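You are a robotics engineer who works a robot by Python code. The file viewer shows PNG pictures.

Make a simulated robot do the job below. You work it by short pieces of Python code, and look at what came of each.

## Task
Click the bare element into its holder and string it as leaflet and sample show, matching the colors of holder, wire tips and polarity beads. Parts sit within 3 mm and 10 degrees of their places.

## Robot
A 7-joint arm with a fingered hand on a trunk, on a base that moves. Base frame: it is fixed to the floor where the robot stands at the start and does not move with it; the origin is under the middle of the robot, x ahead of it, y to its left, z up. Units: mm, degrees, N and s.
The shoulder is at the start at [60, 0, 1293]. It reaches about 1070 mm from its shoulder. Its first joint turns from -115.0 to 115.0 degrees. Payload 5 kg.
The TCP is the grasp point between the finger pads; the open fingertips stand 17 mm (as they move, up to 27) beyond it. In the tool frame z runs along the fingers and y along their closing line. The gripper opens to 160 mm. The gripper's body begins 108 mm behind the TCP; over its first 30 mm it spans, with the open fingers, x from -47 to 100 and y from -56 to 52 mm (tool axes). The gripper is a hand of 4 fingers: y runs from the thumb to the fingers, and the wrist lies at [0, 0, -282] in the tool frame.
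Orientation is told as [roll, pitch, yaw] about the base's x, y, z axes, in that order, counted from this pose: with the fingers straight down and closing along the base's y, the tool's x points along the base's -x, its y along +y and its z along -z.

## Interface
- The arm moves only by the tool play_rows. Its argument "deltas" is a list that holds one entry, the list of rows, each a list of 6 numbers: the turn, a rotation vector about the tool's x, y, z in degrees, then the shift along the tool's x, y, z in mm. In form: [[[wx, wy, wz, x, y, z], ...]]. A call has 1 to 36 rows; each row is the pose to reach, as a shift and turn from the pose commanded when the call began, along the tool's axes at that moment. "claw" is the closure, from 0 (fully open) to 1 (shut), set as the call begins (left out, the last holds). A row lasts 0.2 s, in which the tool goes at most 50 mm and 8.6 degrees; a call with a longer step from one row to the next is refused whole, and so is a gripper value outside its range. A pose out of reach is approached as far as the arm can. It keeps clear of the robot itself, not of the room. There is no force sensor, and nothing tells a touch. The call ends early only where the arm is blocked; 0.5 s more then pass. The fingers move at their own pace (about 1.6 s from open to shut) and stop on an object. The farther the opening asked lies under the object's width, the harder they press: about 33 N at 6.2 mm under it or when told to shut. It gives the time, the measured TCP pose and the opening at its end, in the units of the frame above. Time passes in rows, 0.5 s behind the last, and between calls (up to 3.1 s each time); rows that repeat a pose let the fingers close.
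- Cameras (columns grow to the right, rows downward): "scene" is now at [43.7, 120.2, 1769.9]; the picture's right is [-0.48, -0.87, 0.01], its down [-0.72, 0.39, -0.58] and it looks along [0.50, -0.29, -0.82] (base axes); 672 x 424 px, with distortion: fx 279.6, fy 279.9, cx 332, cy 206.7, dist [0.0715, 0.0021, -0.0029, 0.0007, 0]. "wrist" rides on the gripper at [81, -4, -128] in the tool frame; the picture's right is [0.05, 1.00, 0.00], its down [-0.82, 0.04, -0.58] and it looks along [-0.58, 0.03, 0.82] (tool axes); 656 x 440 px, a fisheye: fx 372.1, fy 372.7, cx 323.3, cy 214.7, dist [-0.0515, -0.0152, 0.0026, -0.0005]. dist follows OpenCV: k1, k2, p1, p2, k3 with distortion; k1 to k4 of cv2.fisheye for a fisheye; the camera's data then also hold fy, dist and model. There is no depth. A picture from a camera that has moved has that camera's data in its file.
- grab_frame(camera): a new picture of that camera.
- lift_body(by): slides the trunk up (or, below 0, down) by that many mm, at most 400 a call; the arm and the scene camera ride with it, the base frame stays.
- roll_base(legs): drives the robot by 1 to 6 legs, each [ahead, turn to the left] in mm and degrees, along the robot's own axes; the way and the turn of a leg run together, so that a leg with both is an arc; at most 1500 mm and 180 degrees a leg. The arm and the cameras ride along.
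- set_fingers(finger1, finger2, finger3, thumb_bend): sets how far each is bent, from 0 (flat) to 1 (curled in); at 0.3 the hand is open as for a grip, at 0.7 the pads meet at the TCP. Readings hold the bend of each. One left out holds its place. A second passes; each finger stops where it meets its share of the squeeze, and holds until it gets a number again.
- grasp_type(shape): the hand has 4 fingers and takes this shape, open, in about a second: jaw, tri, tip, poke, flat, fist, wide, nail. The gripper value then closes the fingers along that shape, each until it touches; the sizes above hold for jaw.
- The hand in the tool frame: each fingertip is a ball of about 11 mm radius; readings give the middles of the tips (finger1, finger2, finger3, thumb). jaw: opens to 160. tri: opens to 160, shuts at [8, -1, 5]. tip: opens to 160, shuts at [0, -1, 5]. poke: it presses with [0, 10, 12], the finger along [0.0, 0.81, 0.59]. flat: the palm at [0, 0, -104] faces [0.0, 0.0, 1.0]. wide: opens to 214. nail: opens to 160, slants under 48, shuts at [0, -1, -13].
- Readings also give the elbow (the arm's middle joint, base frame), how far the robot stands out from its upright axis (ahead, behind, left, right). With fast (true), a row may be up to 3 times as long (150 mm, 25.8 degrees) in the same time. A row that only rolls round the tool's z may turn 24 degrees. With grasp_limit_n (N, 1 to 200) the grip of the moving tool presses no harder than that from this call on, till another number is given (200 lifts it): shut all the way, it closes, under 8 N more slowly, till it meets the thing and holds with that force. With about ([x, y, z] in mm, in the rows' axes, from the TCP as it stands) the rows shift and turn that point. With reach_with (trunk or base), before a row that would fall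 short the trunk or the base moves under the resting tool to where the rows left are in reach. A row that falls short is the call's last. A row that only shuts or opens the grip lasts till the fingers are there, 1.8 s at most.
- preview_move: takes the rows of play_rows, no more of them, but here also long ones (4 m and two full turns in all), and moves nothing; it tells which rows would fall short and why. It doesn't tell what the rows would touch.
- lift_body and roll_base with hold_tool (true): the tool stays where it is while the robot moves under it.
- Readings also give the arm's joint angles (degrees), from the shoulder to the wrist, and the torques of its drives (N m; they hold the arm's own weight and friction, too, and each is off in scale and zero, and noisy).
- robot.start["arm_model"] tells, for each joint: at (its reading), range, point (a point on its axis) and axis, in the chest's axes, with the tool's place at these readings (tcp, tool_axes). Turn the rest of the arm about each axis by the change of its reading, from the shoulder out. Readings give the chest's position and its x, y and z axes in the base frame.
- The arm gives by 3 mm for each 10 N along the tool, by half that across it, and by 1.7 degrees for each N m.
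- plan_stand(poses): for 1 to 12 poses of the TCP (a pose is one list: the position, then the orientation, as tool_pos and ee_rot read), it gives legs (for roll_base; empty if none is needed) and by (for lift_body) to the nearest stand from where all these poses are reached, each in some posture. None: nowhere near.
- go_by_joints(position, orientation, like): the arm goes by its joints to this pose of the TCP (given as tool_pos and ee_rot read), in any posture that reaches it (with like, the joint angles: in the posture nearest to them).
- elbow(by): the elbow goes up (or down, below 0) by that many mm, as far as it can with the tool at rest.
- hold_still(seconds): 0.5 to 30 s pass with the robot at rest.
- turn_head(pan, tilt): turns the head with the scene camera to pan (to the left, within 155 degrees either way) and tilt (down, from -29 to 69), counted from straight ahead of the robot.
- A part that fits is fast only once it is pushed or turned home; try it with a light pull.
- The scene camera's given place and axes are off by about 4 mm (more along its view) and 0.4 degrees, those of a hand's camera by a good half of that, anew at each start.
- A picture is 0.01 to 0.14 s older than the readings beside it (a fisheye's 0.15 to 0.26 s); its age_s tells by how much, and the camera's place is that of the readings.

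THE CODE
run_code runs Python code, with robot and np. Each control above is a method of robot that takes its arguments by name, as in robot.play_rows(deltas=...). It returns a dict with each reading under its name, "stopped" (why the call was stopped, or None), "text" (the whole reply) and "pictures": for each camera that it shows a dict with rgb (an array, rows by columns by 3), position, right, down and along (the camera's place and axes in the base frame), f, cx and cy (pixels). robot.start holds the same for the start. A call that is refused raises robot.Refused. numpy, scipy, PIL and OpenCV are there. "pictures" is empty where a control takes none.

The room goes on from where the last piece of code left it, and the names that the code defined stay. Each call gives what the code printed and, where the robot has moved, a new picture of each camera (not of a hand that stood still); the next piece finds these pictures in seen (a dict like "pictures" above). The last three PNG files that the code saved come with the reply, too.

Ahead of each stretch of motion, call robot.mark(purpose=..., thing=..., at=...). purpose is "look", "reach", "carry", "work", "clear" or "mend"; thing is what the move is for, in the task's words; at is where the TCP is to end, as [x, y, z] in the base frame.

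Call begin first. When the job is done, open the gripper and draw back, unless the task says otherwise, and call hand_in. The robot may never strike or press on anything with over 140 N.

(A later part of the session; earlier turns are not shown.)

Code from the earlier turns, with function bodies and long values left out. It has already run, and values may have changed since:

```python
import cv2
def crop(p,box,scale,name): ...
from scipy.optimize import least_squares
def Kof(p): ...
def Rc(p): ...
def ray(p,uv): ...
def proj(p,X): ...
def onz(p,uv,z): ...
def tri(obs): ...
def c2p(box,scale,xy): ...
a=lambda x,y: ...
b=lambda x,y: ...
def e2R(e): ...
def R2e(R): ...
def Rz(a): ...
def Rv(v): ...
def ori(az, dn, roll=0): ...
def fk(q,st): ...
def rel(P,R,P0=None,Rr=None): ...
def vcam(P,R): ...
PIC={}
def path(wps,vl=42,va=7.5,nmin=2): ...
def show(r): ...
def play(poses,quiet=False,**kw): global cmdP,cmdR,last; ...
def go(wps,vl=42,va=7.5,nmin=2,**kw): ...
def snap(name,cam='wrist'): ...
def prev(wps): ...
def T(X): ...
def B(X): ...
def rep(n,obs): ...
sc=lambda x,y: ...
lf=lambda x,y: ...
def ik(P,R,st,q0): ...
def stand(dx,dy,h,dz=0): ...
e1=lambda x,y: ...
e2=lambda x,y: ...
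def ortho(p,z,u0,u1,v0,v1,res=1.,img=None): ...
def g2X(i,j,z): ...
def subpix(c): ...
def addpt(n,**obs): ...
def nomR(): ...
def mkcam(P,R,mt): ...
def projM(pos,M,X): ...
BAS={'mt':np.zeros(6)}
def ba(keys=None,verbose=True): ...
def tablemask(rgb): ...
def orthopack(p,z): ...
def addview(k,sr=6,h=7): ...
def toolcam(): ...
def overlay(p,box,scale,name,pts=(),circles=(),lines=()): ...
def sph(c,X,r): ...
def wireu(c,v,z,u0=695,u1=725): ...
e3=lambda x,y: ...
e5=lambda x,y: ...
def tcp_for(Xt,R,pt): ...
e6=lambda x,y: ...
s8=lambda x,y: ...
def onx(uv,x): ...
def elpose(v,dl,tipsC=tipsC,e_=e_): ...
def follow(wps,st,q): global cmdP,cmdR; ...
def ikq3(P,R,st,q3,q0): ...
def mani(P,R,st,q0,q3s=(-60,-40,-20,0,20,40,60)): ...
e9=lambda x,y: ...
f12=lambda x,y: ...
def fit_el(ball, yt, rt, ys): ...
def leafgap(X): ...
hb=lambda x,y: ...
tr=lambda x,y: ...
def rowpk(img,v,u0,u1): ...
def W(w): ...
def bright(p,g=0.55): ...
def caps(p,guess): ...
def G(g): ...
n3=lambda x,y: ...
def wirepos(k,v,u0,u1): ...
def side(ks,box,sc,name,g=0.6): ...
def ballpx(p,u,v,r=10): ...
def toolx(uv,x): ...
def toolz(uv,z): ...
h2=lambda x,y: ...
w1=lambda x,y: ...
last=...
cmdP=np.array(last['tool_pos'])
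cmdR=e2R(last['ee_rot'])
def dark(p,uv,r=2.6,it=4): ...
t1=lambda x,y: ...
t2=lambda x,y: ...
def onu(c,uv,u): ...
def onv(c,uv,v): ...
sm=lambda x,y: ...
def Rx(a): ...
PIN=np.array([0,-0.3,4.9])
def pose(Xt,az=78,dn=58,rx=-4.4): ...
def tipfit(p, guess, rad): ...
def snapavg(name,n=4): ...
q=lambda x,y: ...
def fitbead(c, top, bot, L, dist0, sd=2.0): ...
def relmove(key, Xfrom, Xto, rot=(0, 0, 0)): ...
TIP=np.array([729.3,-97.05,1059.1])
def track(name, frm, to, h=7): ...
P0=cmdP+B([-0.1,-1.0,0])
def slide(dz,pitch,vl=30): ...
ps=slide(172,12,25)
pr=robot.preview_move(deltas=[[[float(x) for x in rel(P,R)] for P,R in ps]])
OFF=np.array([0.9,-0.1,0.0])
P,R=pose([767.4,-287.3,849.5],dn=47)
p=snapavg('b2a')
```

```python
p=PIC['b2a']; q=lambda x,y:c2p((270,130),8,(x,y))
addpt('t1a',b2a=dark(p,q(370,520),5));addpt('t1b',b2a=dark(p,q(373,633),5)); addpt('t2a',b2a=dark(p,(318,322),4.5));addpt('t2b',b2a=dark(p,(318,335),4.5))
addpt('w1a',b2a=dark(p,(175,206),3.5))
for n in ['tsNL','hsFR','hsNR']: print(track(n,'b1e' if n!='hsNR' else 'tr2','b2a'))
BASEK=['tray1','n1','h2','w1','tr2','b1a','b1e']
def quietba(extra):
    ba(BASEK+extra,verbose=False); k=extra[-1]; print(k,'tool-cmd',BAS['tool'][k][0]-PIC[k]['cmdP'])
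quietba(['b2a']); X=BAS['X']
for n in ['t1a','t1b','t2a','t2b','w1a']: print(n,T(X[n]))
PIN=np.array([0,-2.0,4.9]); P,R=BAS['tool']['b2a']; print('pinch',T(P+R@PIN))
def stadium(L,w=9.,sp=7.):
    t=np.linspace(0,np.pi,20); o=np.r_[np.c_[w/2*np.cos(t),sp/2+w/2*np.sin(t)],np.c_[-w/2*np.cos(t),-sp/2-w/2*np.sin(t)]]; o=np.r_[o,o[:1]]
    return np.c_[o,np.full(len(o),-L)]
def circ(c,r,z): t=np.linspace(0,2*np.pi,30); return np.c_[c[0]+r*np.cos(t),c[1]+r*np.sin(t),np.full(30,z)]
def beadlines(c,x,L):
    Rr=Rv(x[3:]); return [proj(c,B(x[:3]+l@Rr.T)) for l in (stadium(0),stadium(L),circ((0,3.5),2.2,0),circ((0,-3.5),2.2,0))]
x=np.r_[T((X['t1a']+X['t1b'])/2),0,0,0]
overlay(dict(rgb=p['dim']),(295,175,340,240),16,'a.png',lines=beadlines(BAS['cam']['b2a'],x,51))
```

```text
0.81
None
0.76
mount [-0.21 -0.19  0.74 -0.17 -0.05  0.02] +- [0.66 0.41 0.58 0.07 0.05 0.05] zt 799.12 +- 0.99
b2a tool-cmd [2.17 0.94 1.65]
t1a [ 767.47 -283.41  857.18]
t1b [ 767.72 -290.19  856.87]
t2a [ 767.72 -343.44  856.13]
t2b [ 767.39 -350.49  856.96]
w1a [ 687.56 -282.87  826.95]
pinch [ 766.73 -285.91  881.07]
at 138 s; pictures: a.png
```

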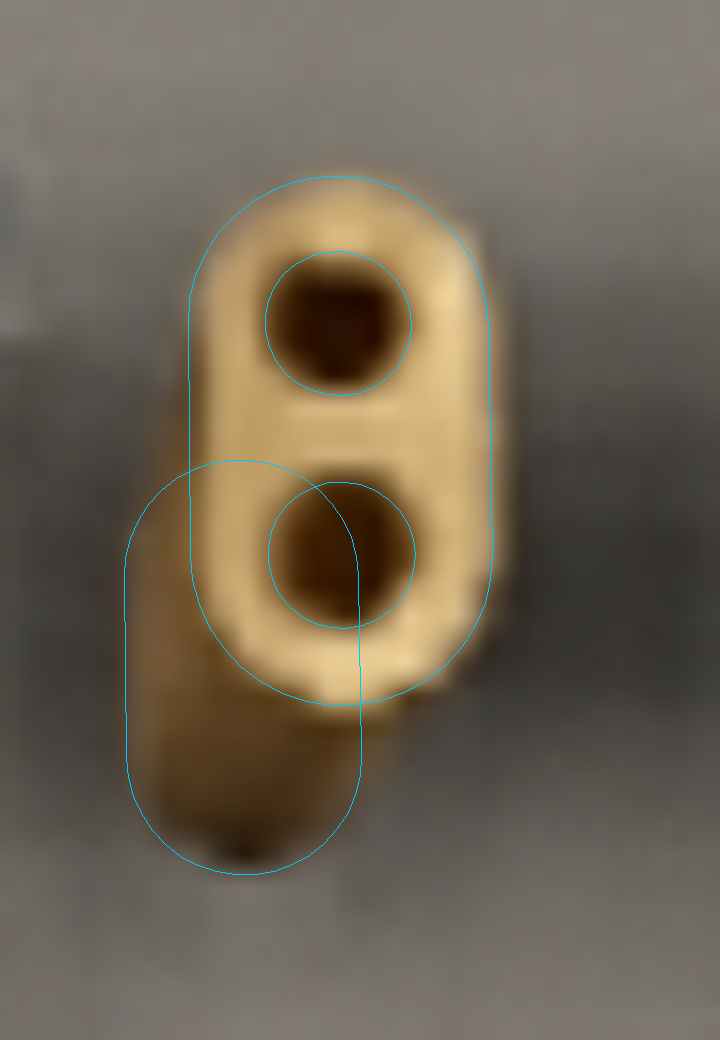

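```python
r=go([relmove('b2a',[766.73,-285.91,881.07],[767.7,-286.8,848])],vl=15,quiet=True); snap('b2b')
r=play([(cmdP,cmdR)],claw=1.0,grasp_limit_n=2.5); snap('b2c')
Pg,Rg=cmdP.copy(),cmdR.copy(); off_=Pg-B([767.7,-286.8,848])
robot.mark(purpose='carry',thing='first tan bead',at=[float(x) for x in B([729.2,-97,1110])+off_])
r=play([(cmdP+[0,0,d],cmdR) for d in (4,13,28)]); snapavg('b2d')
side(['b2b','b2c','b2d'],(285,155,355,245),7,'a.png',0.8)
```

```text
t 140.6 stop None pos [691.7, -445.0, 850.2] rot [4.4, 43.0, -102.1] w 5.0 q [-8.9, 84.2, -50.2, 86.5, -52.8, -114.3, 132.7]
  cmd [ 689.99 -444.8   850.02] [   4.4   43.  -102. ] err [ 1.71 -0.2   0.18] roterr [ 0.  -0.  -0.1]
  tips [[30.7, 115.5, -7.7], [0.4, 12.0, 6.3], [-29.1, 116.3, -9.0], [0.0, -15.5, 4.2]] bend [0.09, 0.69, 0.09, 0.68] tq [2.9, -25.05, -8.77, -2.9, 0.18, -1.44, -0.08]
t 141.7 stop None pos [691.9, -444.6, 878.8] rot [4.4, 43.0, -102.1] w 5.2 q [-9.6, 80.7, -50.9, 89.2, -54.5, -115.2, 133.3]
  cmd [ 689.99 -444.8   878.02] [   4.4   43.  -102. ] err [1.91 0.2  0.78] roterr [ 0.  -0.  -0.1]
  tips [[30.6, 112.8, -5.6], [0.4, 12.0, 6.3], [-30.6, 112.8, -6.0], [0.0, -15.5, 4.2]] bend [0.11, 0.69, 0.11, 0.68] tq [3.3, -25.73, -7.67, -3.48, -0.07, -1.51, -0.18]
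at 142 s; pictures: scene, wrist, a.png
```

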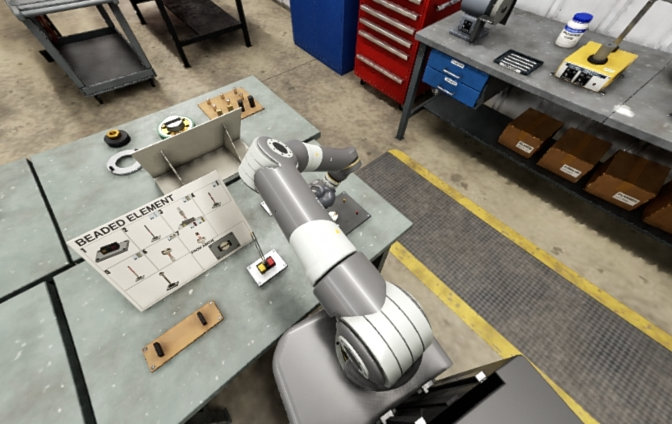

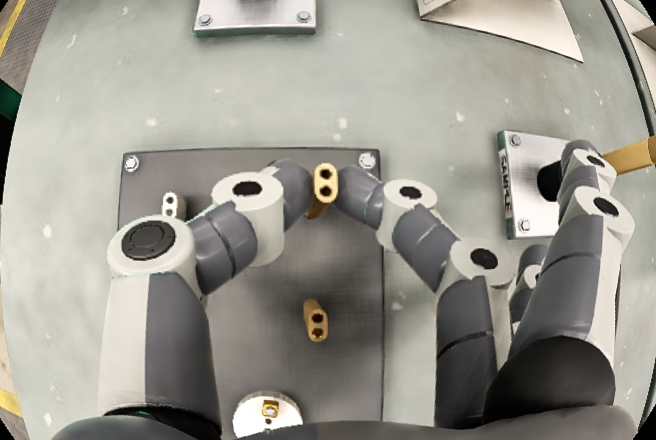

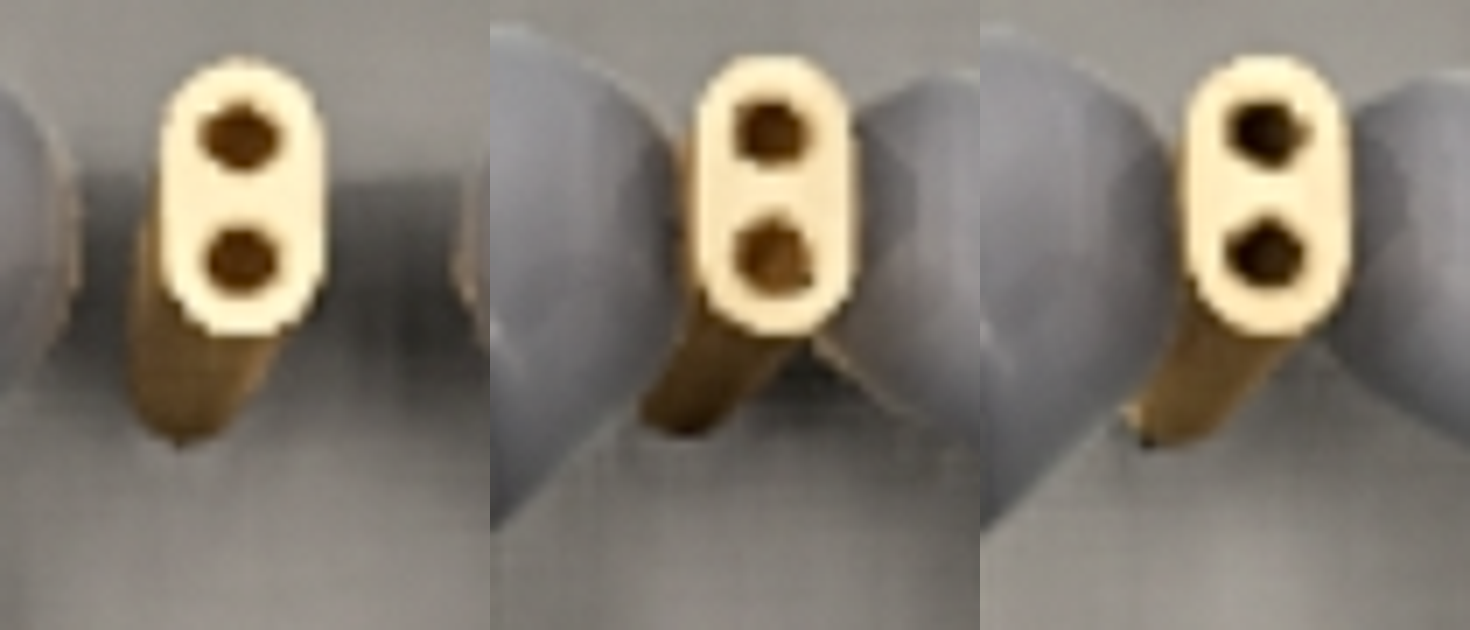

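```python
from scipy.spatial import ConvexHull
def hulldist(H,Q):
    h=ConvexHull(H); return (Q@h.equations[:,:2].T+h.equations[:,2]).max(1)
def tanedge(rgb,box,vmin,thr=0.30):
    up=8; im=cv2.resize(rgb[box[1]:box[3],box[0]:box[2]].astype(np.float32),None,fx=up,fy=up,interpolation=cv2.INTER_CUBIC)
    sat=(im[...,0]-im[...,2])/(im[...,0]+8); m=(sat>thr).astype(np.uint8)
    cs,_=cv2.findContours(m,cv2.RETR_EXTERNAL,cv2.CHAIN_APPROX_NONE); cc=max(cs,key=len)[:,0,:].astype(float)
    Q=(cc+.5)/up-.5+np.array(box[:2]); return Q[Q[:,1]>vmin][::3]
def fittan(c,rgb,top,dist0,Q,L=51.,sd=1.0):
    x0=np.r_[T(c['position']+dist0*ray(c,np.mean(top,0))),0,0,0]
    def f(x):
        Rr=Rv(x[3:]); tp=proj(c,B(np.array([x[:3]+Rr@np.array(v) for v in ([0,3.5,0],[0,-3.5,0])])))
        H=np.vstack(beadlines(c,x,L)[:2]); d=hulldist(H,Q)/0.5
        return np.r_[(tp-np.array(top)).ravel()/0.25,(np.linalg.norm(B(x[:3])-c['position'])-dist0)/sd,d/np.sqrt(np.sqrt(1+d**2))*0.4]
    o=least_squares(f,x0); x=o.x; bot=x[:3]+Rv(x[3:])@np.array([0,0,-L]); print('top',x[:3],'rot',x[3:],'bottom',bot); return x,bot
def nomcam(k): return dict(mkcam(PIC[k]['cmdP'],PIC[k]['cmdR'],BAS['mt']),rgb=PIC[k]['rgb'])
for k,g in (('b2b',[(319.5,174),(319.5,192)]),('b2d',[(325.5,173.5),(325.5,191)])):
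    p=PIC[k]; c=nomcam(k); top=[dark(p,uv,5.5) for uv in g]; Q=tanedge(p['rgb'],(290,155,355,245),204)
    x,bot=fittan(c,p['rgb'],top,146.5,Q); print(top)
    overlay(bright(p,0.8),(295,158,345,232),14,k+'.png',pts=Q[::4],lines=beadlines(c,x,51))
```

```text
top [ 765.55 -287.09  854.61] rot [ 0.62 -0.02 -0.15] bottom [ 765.57 -286.54  803.61]
[array([318.93, 174.36]), array([318.96, 191.73])]
top [ 767.99 -286.76  882.62] rot [ 0.1   1.14 -0.42] bottom [ 766.97 -286.67  831.63]
[array([325.04, 173.55]), array([325.22, 190.94])]
at 142 s; pictures: b2b.png, b2d.png
```

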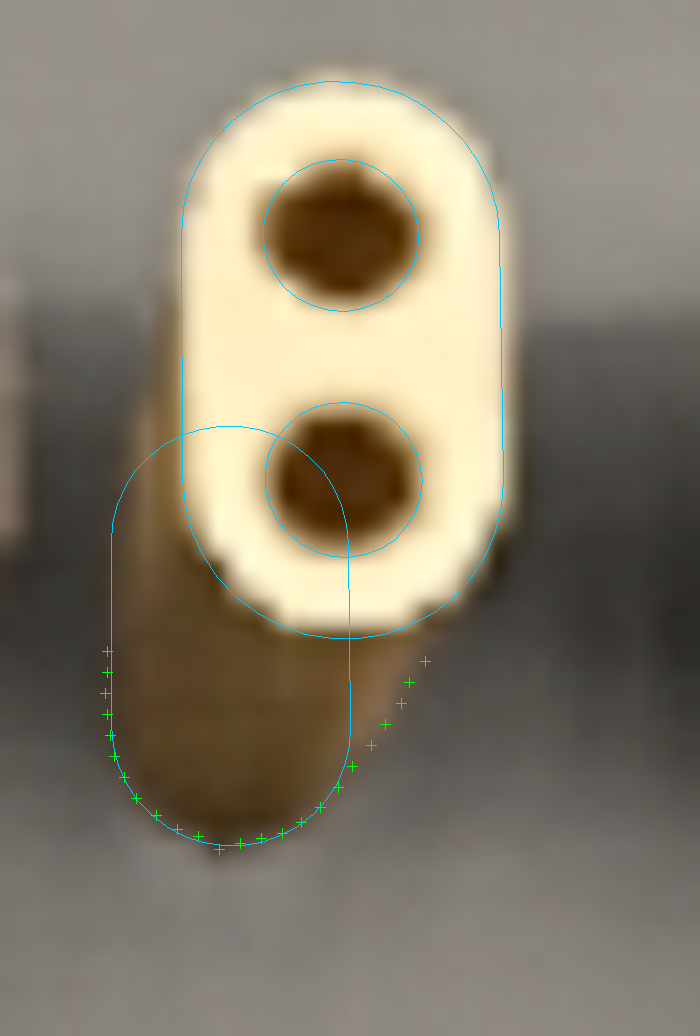

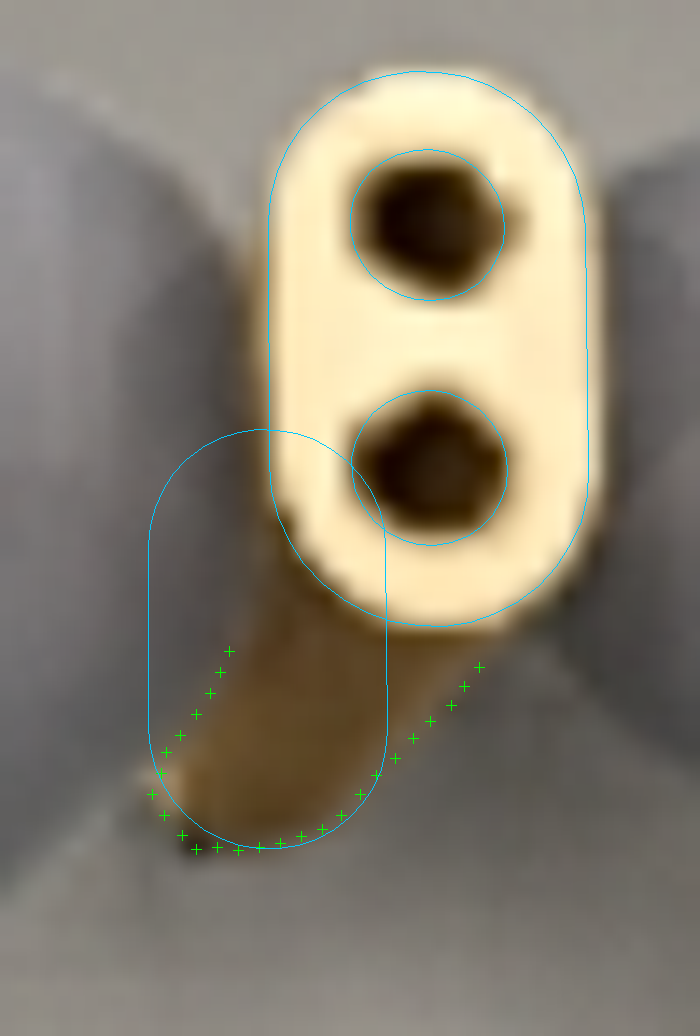

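```python
def keepfree(Q):
    i=Q[:,1].argmax(); b_=Q[Q[:,1]>Q[i,1]-1.5].mean(0); return Q[(Q[:,0]>b_[0]+1)|(Q[:,1]>b_[1]-2.2)]
p=PIC['b2d']; c=nomcam('b2d'); top=[dark(p,uv,5.5) for uv in [(325.5,173.5),(325.5,191)]]
x,bot=fittan(c,p['rgb'],top,146.5,keepfree(tanedge(p['rgb'],(290,155,355,245),204)))
OFFT=np.array([2.1,-0.7,1.2])   # tool minus command near the wire tips
def carry_to(bot,rot,Xto):
    D=Rv(B(np.array(rot,float))); return B(Xto)+D@(cmdP-B(bot))-OFFT,D@cmdR
P,R=carry_to(bot,[-x[3]+0.5,-x[4],-x[5]-1.0],TIP+[0,-18,8])
r=go([(cmdP+B([-5,20,90]),cmdR),(P+B([3,-70,-8]),R),(P,R)])
p=snapavg('b2e'); print(addview('b2e')); crop(p['dim'],(280,140,360,240),11,'a.png')
```

```text
top [ 767.97 -286.82  882.86] rot [-0.08  1.76 -0.21] bottom [ 766.4  -286.89  831.88]
t 144.2 stop None pos [686.9, -268.2, 1112.6] rot [6.7, 43.4, -100.9] w 5.0 q [-42.9, 48.8, -68.4, 122.1, -63.2, -116.0, 142.1]
  cmd [ 685.77 -268.46 1111.99] [   6.83   43.57 -101.13] err [1.13 0.26 0.61] roterr [-0.15  0.12  0.31]
  tips [[30.2, 112.3, -5.8], [0.4, 12.0, 6.3], [-30.6, 112.8, -6.0], [0.0, -15.5, 4.2]] bend [0.12, 0.69, 0.12, 0.68] tq [3.09, -17.38, -6.99, -5.44, 0.59, -1.41, -0.22]
91
at 144 s; pictures: scene, wrist, a.png
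```

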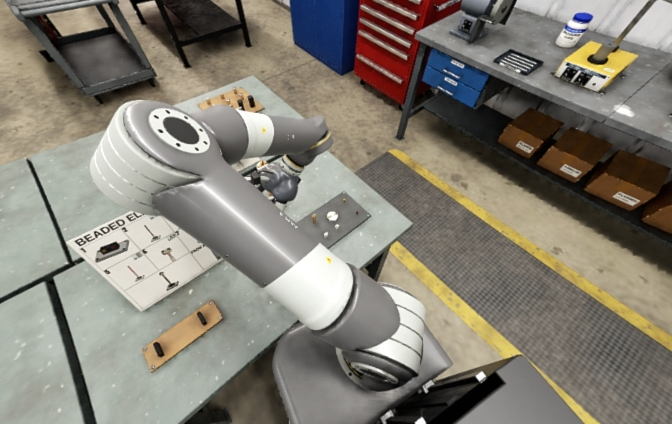

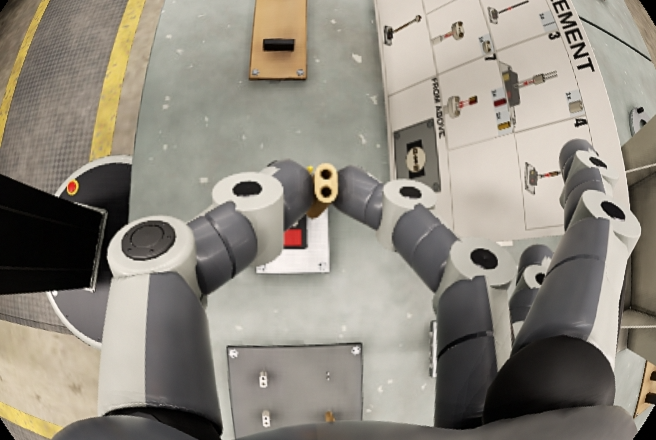

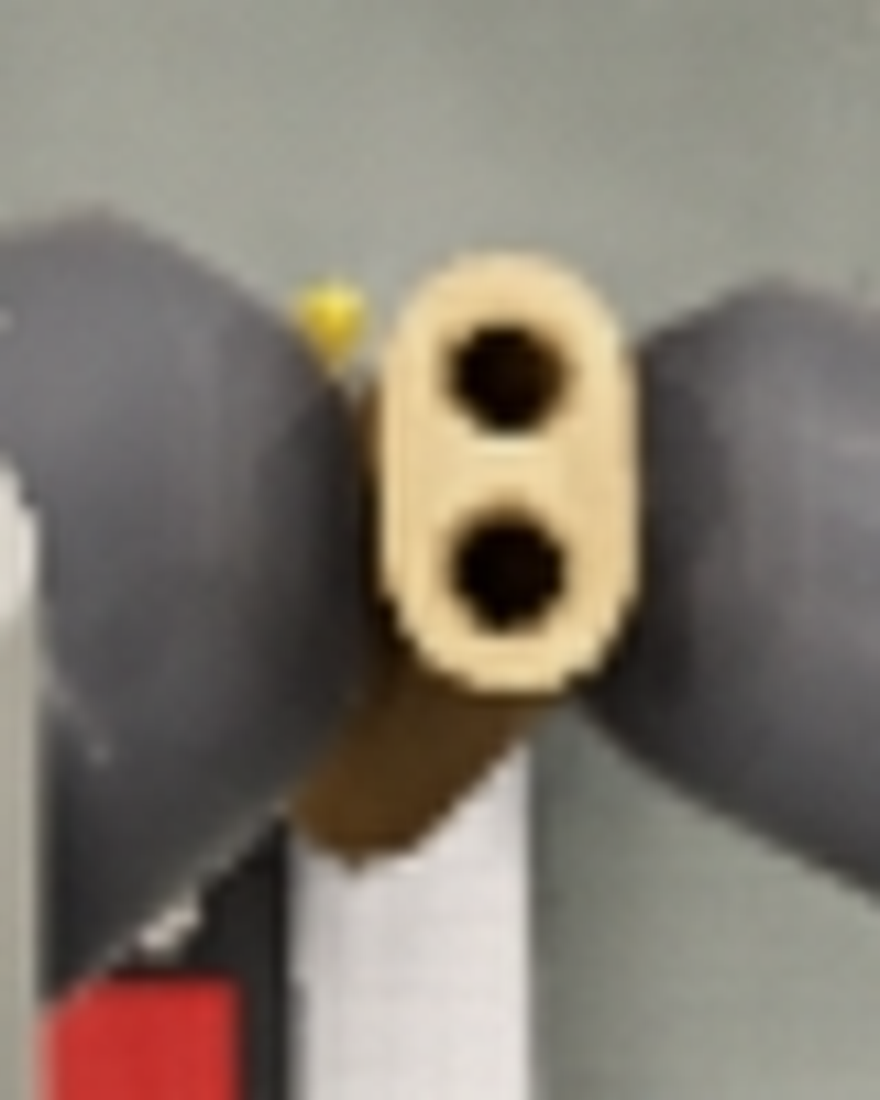

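```python
q=lambda x,y:c2p((280,140),11,(x,y)); p=PIC['b2e']
def reg(k,frm='b1e'):
    got=[track(n,frm,k) for n in ['tsFL','tsNL','bsFR','bsNR']]; quietba([k]); return got
print(reg('b2e')); c=BAS['cam']['b2e']; X=BAS['X']
print('ytip pred',proj(c,X['ytip']),'seen',q(335,310),T(onz(c,q(335,310),1058.8)),T(X['ytip']),T(X['rtip']))
top=[dark(p,uv,5.5) for uv in [(325.5,173.5),(325.5,191)]]; Q=keepfree(tanedge(p['dim'],(290,155,355,245),204))
x,bot=fittan(c,p['rgb'],top,146.5,Q)
overlay(bright(dict(rgb=p['dim']),0.8),(295,158,345,232),14,'a.png',pts=list(Q[::4])+[proj(c,X['ytip'])],lines=beadlines(c,x,51))
```

```text
mount [-0.22  0.02  0.64 -0.16 -0.06  0.01] +- [0.66 0.42 0.58 0.07 0.05 0.05] zt 799.28 +- 0.99
b2e tool-cmd [ 2.26 -0.81 -0.54]
[0.9, 0.95, None, 0.82]
ytip pred [310.31 166.44] seen (310.0, 167.72727272727272) [ 729.17  -94.12 1058.8 ] [ 729.36  -93.36 1058.72] [ 728.98 -100.65 1059.26]
top [ 729.78 -115.84 1116.29] rot [ 1.23  0.43 -0.53] bottom [ 729.41 -114.74 1065.3 ]
at 144 s; pictures: a.png
```

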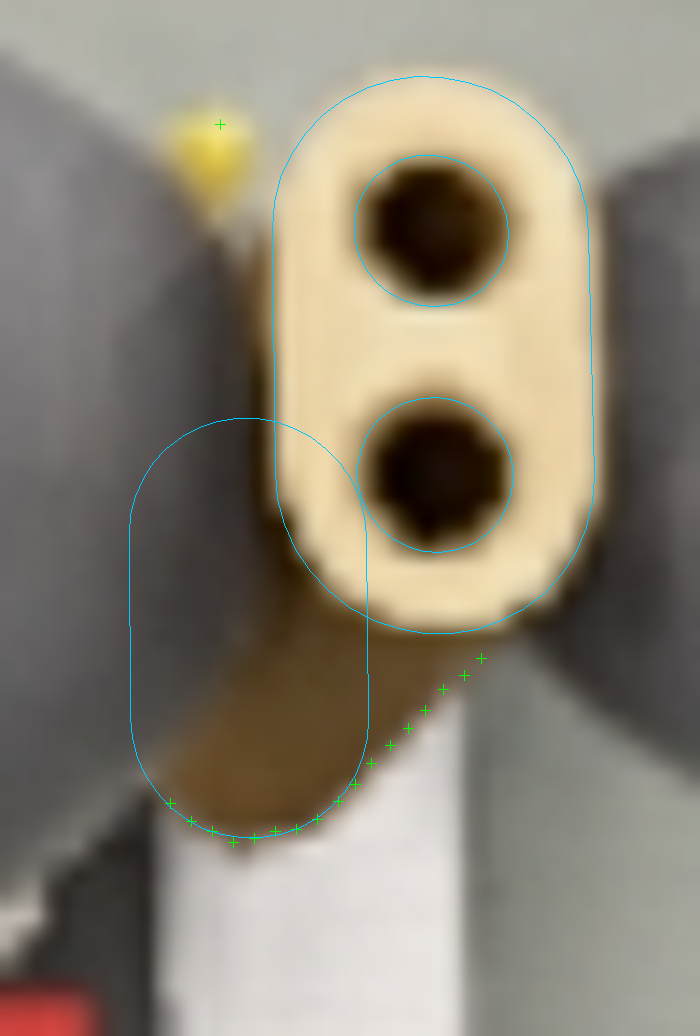

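```python
TIP=np.array([729.15,-97.05,1059.0])
bot=bot+[0.15,-0.45,0]
def held(k0,k1,Xt):
    P0,R0_=BAS['tool'][k0];P1,R1=BAS['tool'][k1]; return T(P1+R1@R0_.T@(B(Xt)-P0))
def BAkeys(ks): ba(BASEK+ks,verbose=False)
botT=BAS['tool']['b2e'][1].T@(B(bot)-BAS['tool']['b2e'][0])
r=go([relmove('b2e',bot,TIP+[0,0,4],(-0.7,-0.3,-0.8))],vl=8)
p=snapavg('b2f'); print(addview('b2f')); print(reg('b2f')); c=BAS['cam']['b2f']; X=BAS['X']
P,R=BAS['tool']['b2f']; print('bottom',T(P+R@botT),'tips',T((X['ytip']+X['rtip'])/2))
top=[dark(p,uv,5.5) for uv in [(325.5,173.5),(325.5,191)]]; Q=keepfree(tanedge(p['dim'],(290,155,355,245),204)); x,bot2=fittan(c,p['rgb'],top,146.5,Q)
overlay(bright(dict(rgb=p['dim']),0.7),(280,158,345,262),10,'a.png',pts=list(proj(c,[X['ytip'],X['rtip']]+[X['rtip']-[0,0,d] for d in (40,80,120,160)])),lines=beadlines(c,x,51))
```

```text
t 145.6 stop None pos [691.7, -249.7, 1110.6] rot [7.6, 43.0, -101.4] w 5.0 q [-46.6, 47.8, -69.3, 124.5, -62.6, -113.1, 141.7]
  cmd [ 688.96 -250.   1109.75] [   7.23   42.86 -101.65] err [2.74 0.3  0.85] roterr [ 0.08 -0.29 -0.  ]
  tips [[30.2, 112.3, -5.8], [0.4, 12.0, 6.3], [-30.6, 112.8, -6.0], [0.0, -15.5, 4.2]] bend [0.12, 0.69, 0.12, 0.68] tq [3.81, -16.05, -6.92, -6.24, 0.51, -1.1, -0.1]
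113
mount [-0.2  -0.16  0.65 -0.16 -0.06  0.01] +- [0.65 0.42 0.58 0.07 0.05 0.05] zt 799.23 +- 0.98
b2f tool-cmd [ 2.86 -0.57  1.85]
[0.92, 0.89, 0.71, 0.81]
bottom [ 729.98  -96.47 1065.42] tips [ 729.2   -96.78 1058.85]
top [ 729.39  -96.77 1116.85] rot [ 0.45  0.12 -1.23] bottom [ 729.29  -96.37 1065.85]
at 146 s; pictures: scene, wrist, a.png
```

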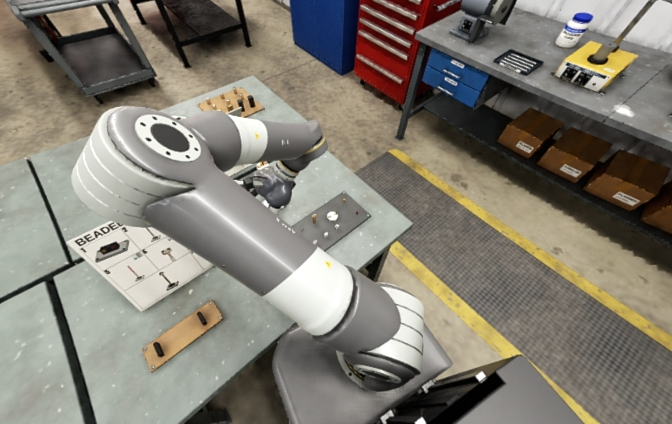

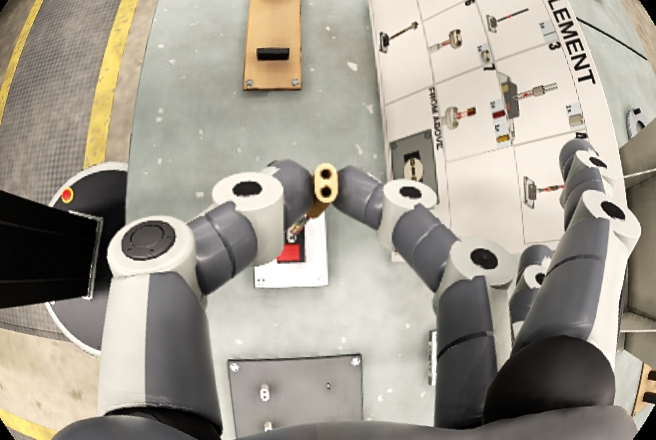

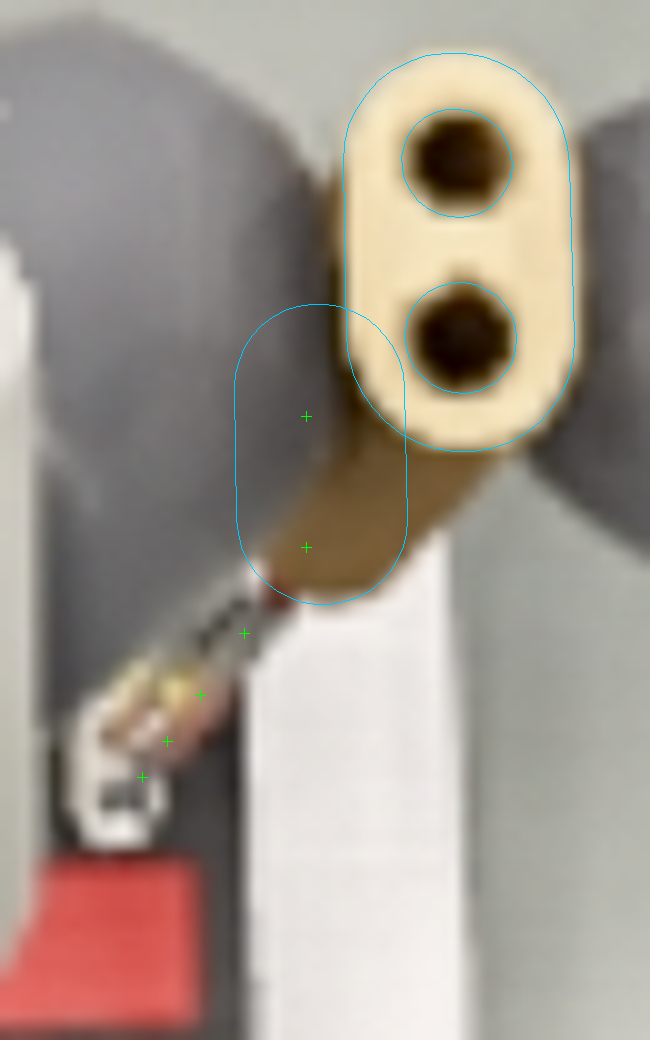

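```python
robot.mark(purpose='work',thing='first tan bead, onto both wires',at=[float(x) for x in cmdP+[0,0,-195]])
P0=cmdP+B([-0.1,-0.3,0])
r=play([(P0+[0,0,-d],cmdR) for d in (1.5,4,6.5,9,12,15)])
p=snapavg('b2g'); side(['b2f','b2g'],(280,158,345,262),9,'a.png',0.8); print([dark(p,uv,5.5) for uv in [(325.5,173.5),(325.5,191)]],top)
```

```text
t 147.0 stop None pos [689.8, -249.4, 1094.5] rot [7.6, 43.1, -101.5] w 5.0 q [-45.7, 50.0, -68.1, 124.8, -60.7, -113.6, 140.1]
  cmd [ 688.8  -250.27 1094.75] [   7.23   42.86 -101.65] err [ 1.    0.87 -0.25] roterr [ 0.18 -0.31 -0.1 ]
  tips [[30.2, 112.3, -5.8], [0.4, 12.0, 6.3], [-30.6, 112.8, -6.0], [0.0, -15.5, 4.2]] bend [0.12, 0.69, 0.12, 0.68] tq [1.95, -15.78, -7.9, -4.3, 0.38, -1.13, -0.15]
[array([325.29, 173.91]), array([325.45, 191.73])] [array([325.25, 173.6 ]), array([325.63, 191.55])]
at 147 s; pictures: scene, wrist, a.png
```

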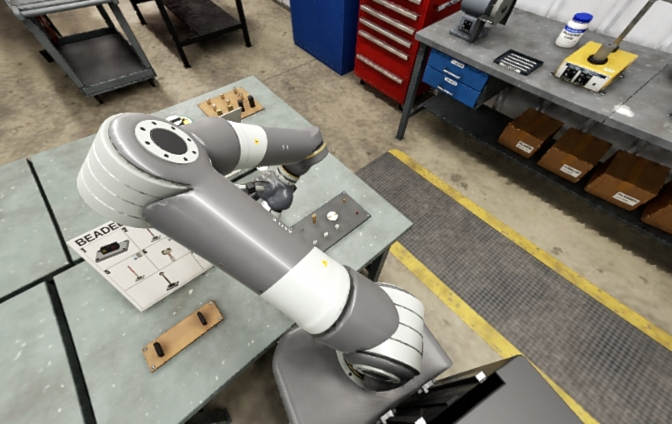

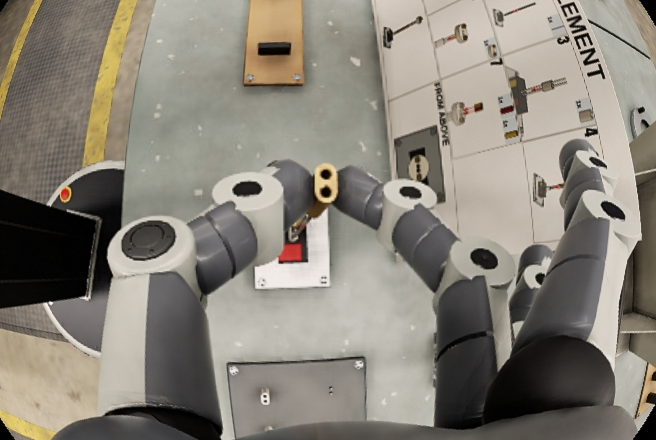

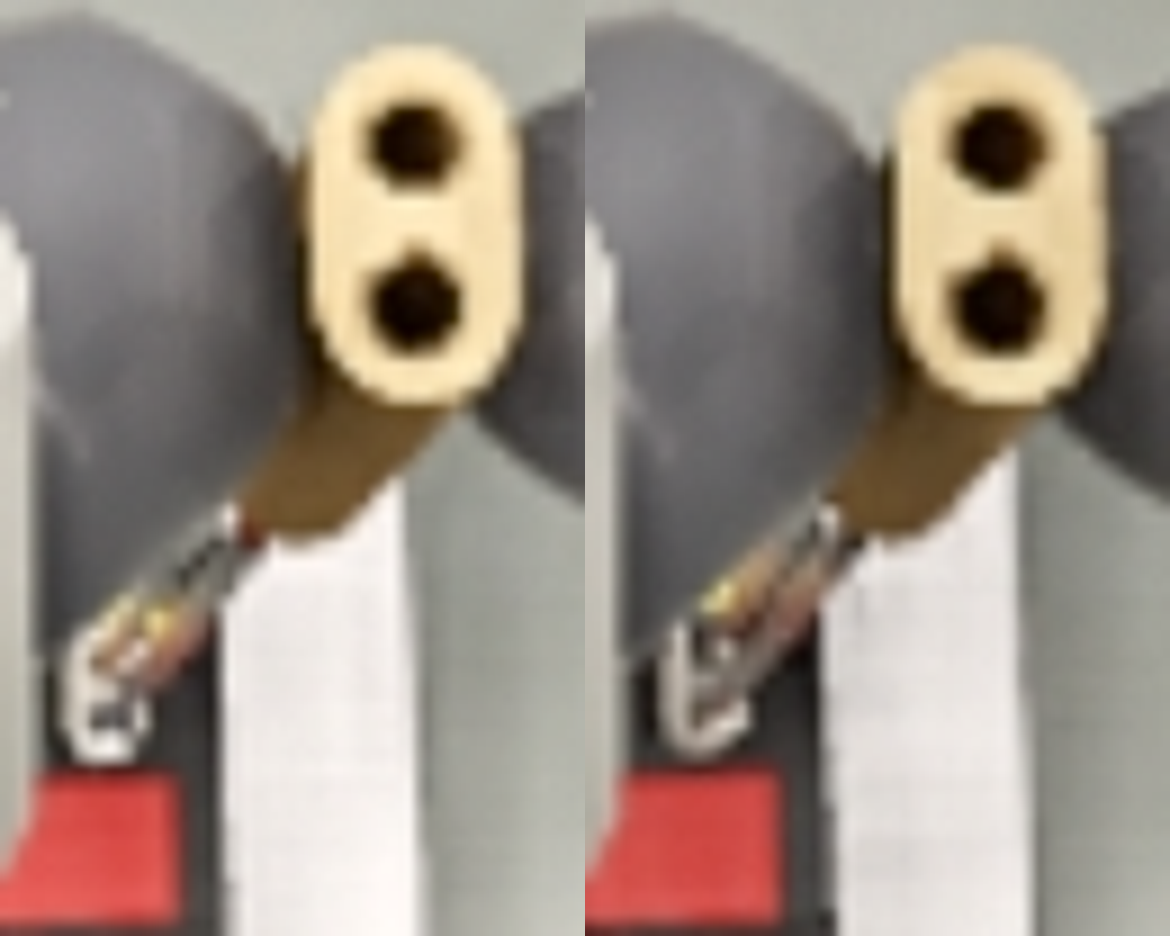

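```python
import inspect
print(cmdP, T(cmdP), PIN, OFF, OFFT)
print(list(PIC.keys()))
```

```text
[ 688.8  -250.27 1094.75] [ 725.78 -101.6  1094.75] [ 0.  -2.   4.9] [ 0.9 -0.1  0. ] [ 2.1 -0.7  1.2]
['tray1', 'scene1', 'sample', 'leaf', 'el1', 'el2', 'w0', 'el3', 'el4', 'el5', 'sc5', 'el6', 'sc6', 'el7', 'el8', 'sc8', 'el9', 'el10', 'el11', 'el12', 'h1', 'sc9', 'n1', 'n2', 'n3', 'n4', 'n5', 't1', 't2', 't3', 't4', 'n6', 'n7', 'n8', 'n9', 'n10', 'n11', 'n12', 'h2', 'sc10', 'h3', 'h4', 'h5', 'h6', 'h7', 'w1', 'tr2', 'tr3', 'b1a', 'b1b', 'b1c', 'b1d', 'b1e', 'b1f', 'b1g', 'b1h', 'b1i', 'b1j', 'b2a', 'b2b', 'b2c', 'b2d', 'b2e', 'b2f', 'b2g']
at 147 s; pictures: none, as the robot has not moved
```

```python
p=snap('b2h'); s=snap('sc20','scene')
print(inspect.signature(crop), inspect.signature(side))
crop(p,(230,130,430,330),4,'a.png')
from PIL import Image
Image.fromarray(p['rgb']).save('b.png')
Image.fromarray(s['rgb']).resize((1344,848)).save('c.png')
print(last['text'])
```

```text
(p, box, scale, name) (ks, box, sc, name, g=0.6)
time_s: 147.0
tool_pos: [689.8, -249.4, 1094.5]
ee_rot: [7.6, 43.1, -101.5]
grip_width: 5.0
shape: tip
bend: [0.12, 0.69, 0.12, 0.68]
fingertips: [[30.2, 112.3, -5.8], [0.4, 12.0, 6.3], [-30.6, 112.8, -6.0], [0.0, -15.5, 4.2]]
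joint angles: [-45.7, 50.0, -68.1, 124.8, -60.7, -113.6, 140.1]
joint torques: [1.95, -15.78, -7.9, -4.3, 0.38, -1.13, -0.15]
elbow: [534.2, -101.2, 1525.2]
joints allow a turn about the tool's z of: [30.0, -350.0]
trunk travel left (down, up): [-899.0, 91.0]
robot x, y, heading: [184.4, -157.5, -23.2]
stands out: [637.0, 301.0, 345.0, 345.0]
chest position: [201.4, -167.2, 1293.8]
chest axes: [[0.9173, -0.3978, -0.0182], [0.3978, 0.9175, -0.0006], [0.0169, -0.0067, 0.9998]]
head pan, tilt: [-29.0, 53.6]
at 147 s; pictures: a.png, b.png, c.png
```

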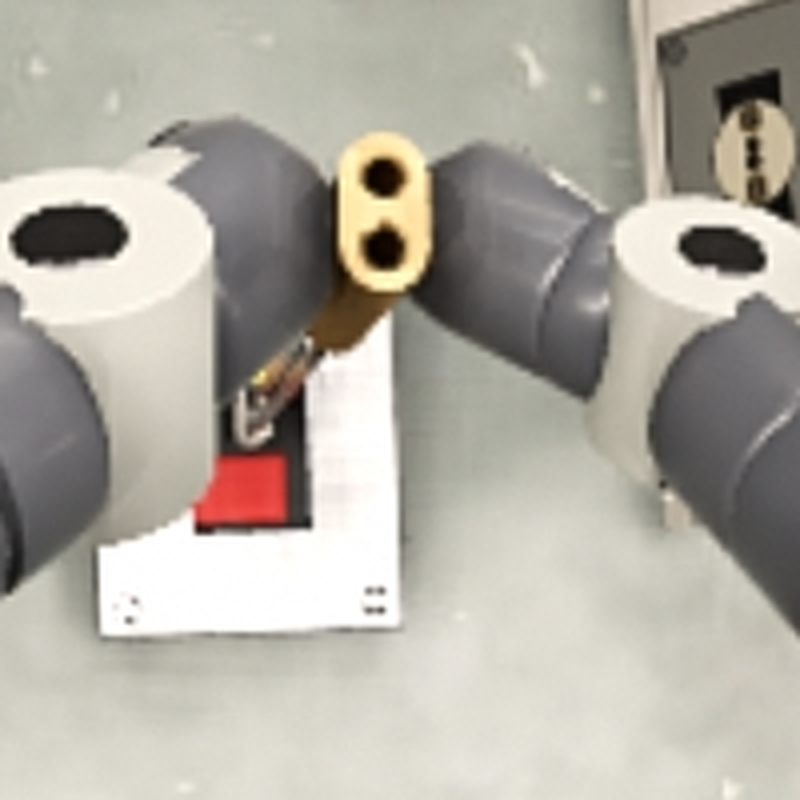

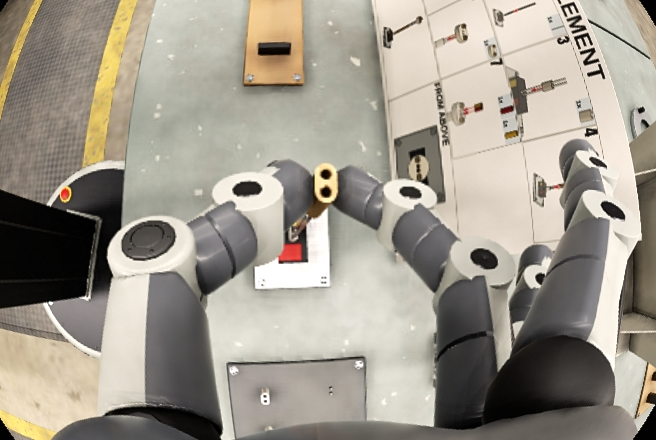

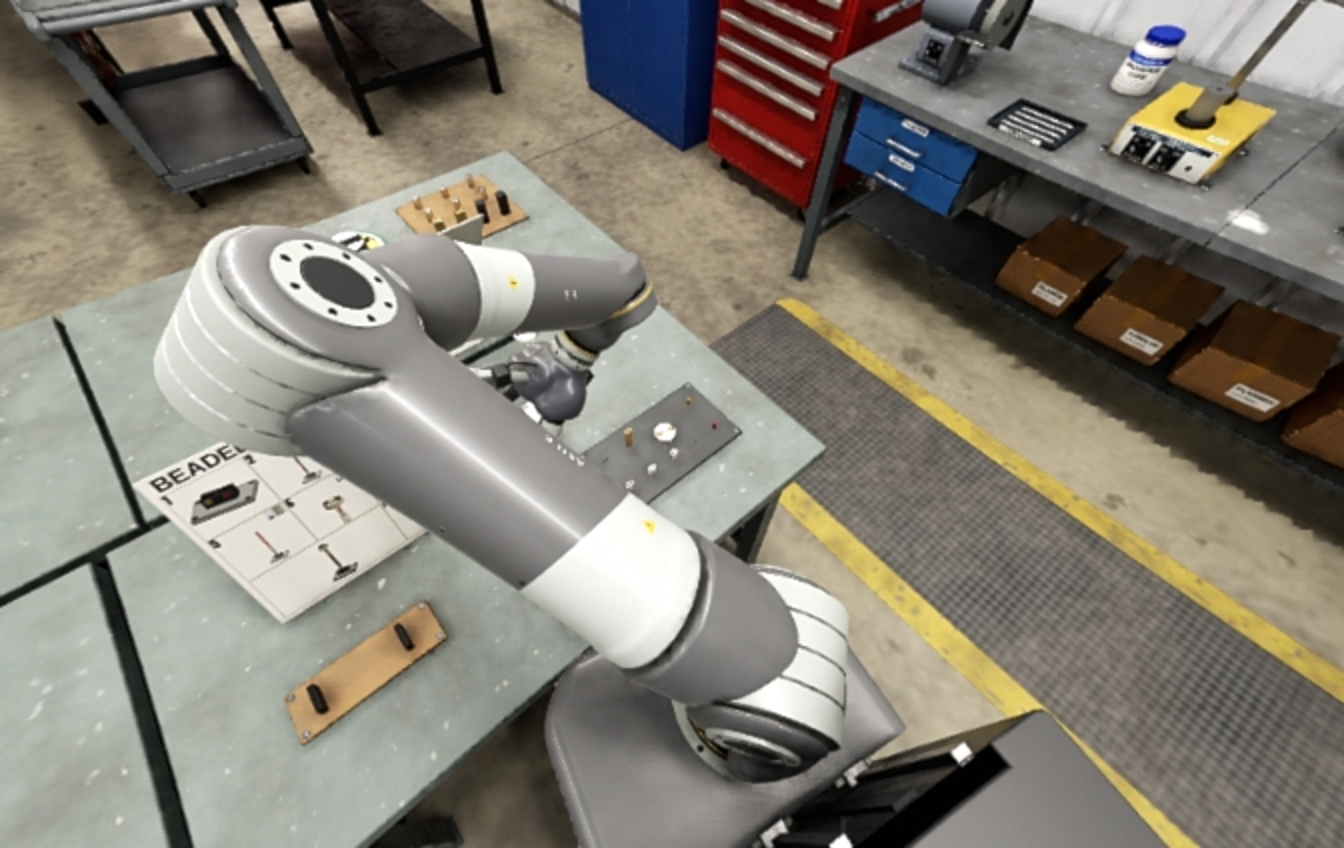

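```python
robot.mark(purpose="work",thing="first tan bead",at=[float(x) for x in cmdP+[0,0,-50]])
P0=cmdP.copy();R0=cmdR.copy()
play([(P0+[0,0,-d],R0) for d in (5,13,23,33,43,50)])
p=snap('b2i'); crop(p,(230,130,430,330),4,'a.png')
```

```text
t 148.6 stop None pos [690.5, -249.6, 1045.2] rot [7.5, 43.1, -101.5] w 5.5 q [-42.4, 55.6, -62.7, 124.4, -56.3, -112.3, 135.2]
  cmd [ 688.8  -250.27 1044.75] [36.05 19.13 20.74] err [1.7  0.67 0.45] roterr [ 43.37  24.87 -98.76]
  tips [[30.2, 112.3, -5.8], [-0.4, 12.7, 5.8], [-30.6, 112.8, -6.0], [0.0, -15.5, 4.2]] bend [0.12, 0.69, 0.12, 0.68] tq [1.56, -17.88, -7.7, -3.09, 0.07, -1.29, -0.09]
at 149 s; pictures: scene, wrist, a.png
```

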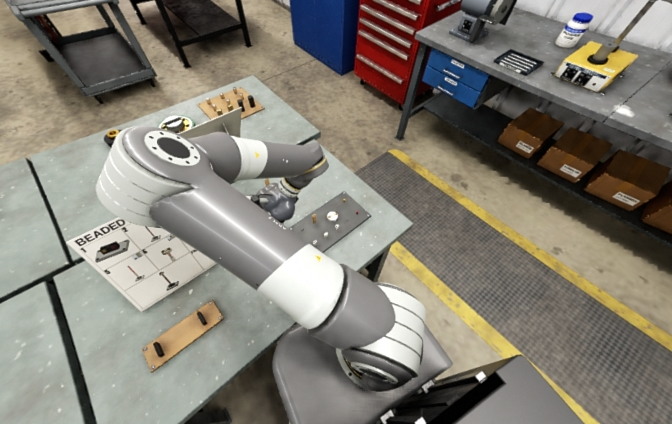

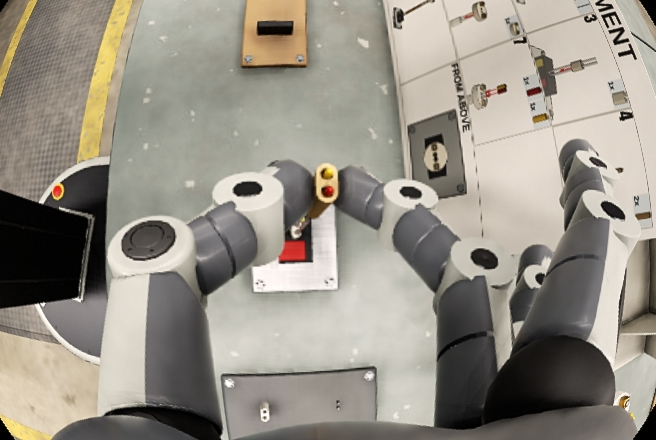

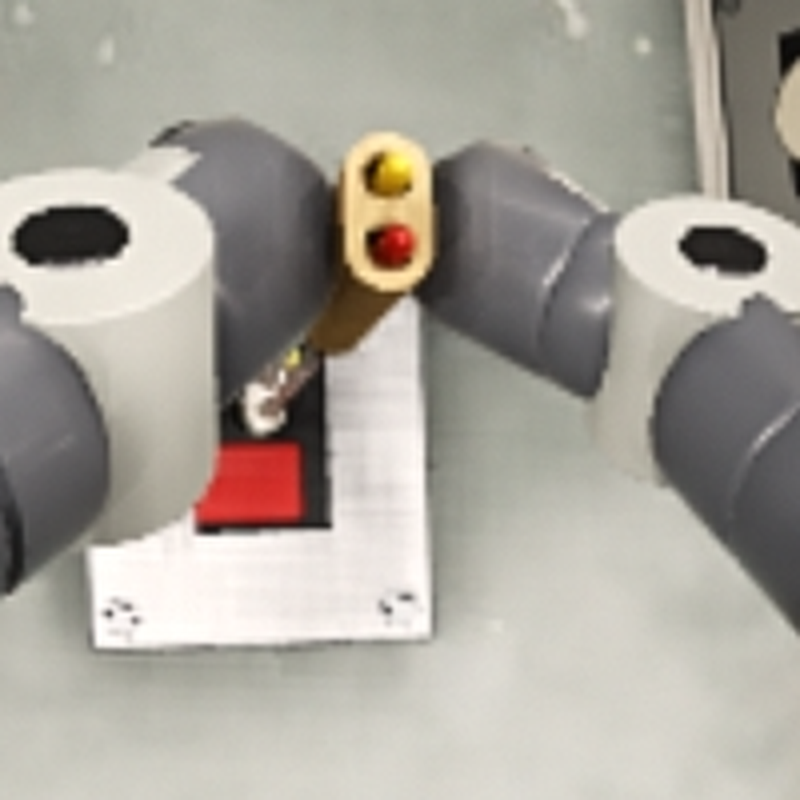

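```python
ps=slide(130,7.5)
robot.mark(purpose="work",thing="first tan bead",at=[float(x) for x in ps[-1][0]])
play(ps)
p=snap('b2j'); crop(p,(230,130,430,330),4,'a.png')
```

```text
t 150.4 stop None pos [690.1, -248.4, 914.9] rot [7.5, 50.6, -101.5] w 5.3 q [-28.5, 71.3, -45.7, 115.4, -45.4, -114.2, 126.7]
  cmd [ 688.71 -250.72  914.26] [42.57 14.97 22.66] err [1.39 2.32 0.64] roterr [ 45.95  37.25 -93.59]
  tips [[30.2, 112.3, -5.8], [0.3, 12.6, 7.9], [-30.6, 112.8, -6.0], [0.0, -15.5, 4.2]] bend [0.12, 0.69, 0.12, 0.68] tq [1.86, -20.98, -7.21, -1.72, -0.27, -1.58, -0.25]
at 150 s; pictures: scene, wrist, a.png
```

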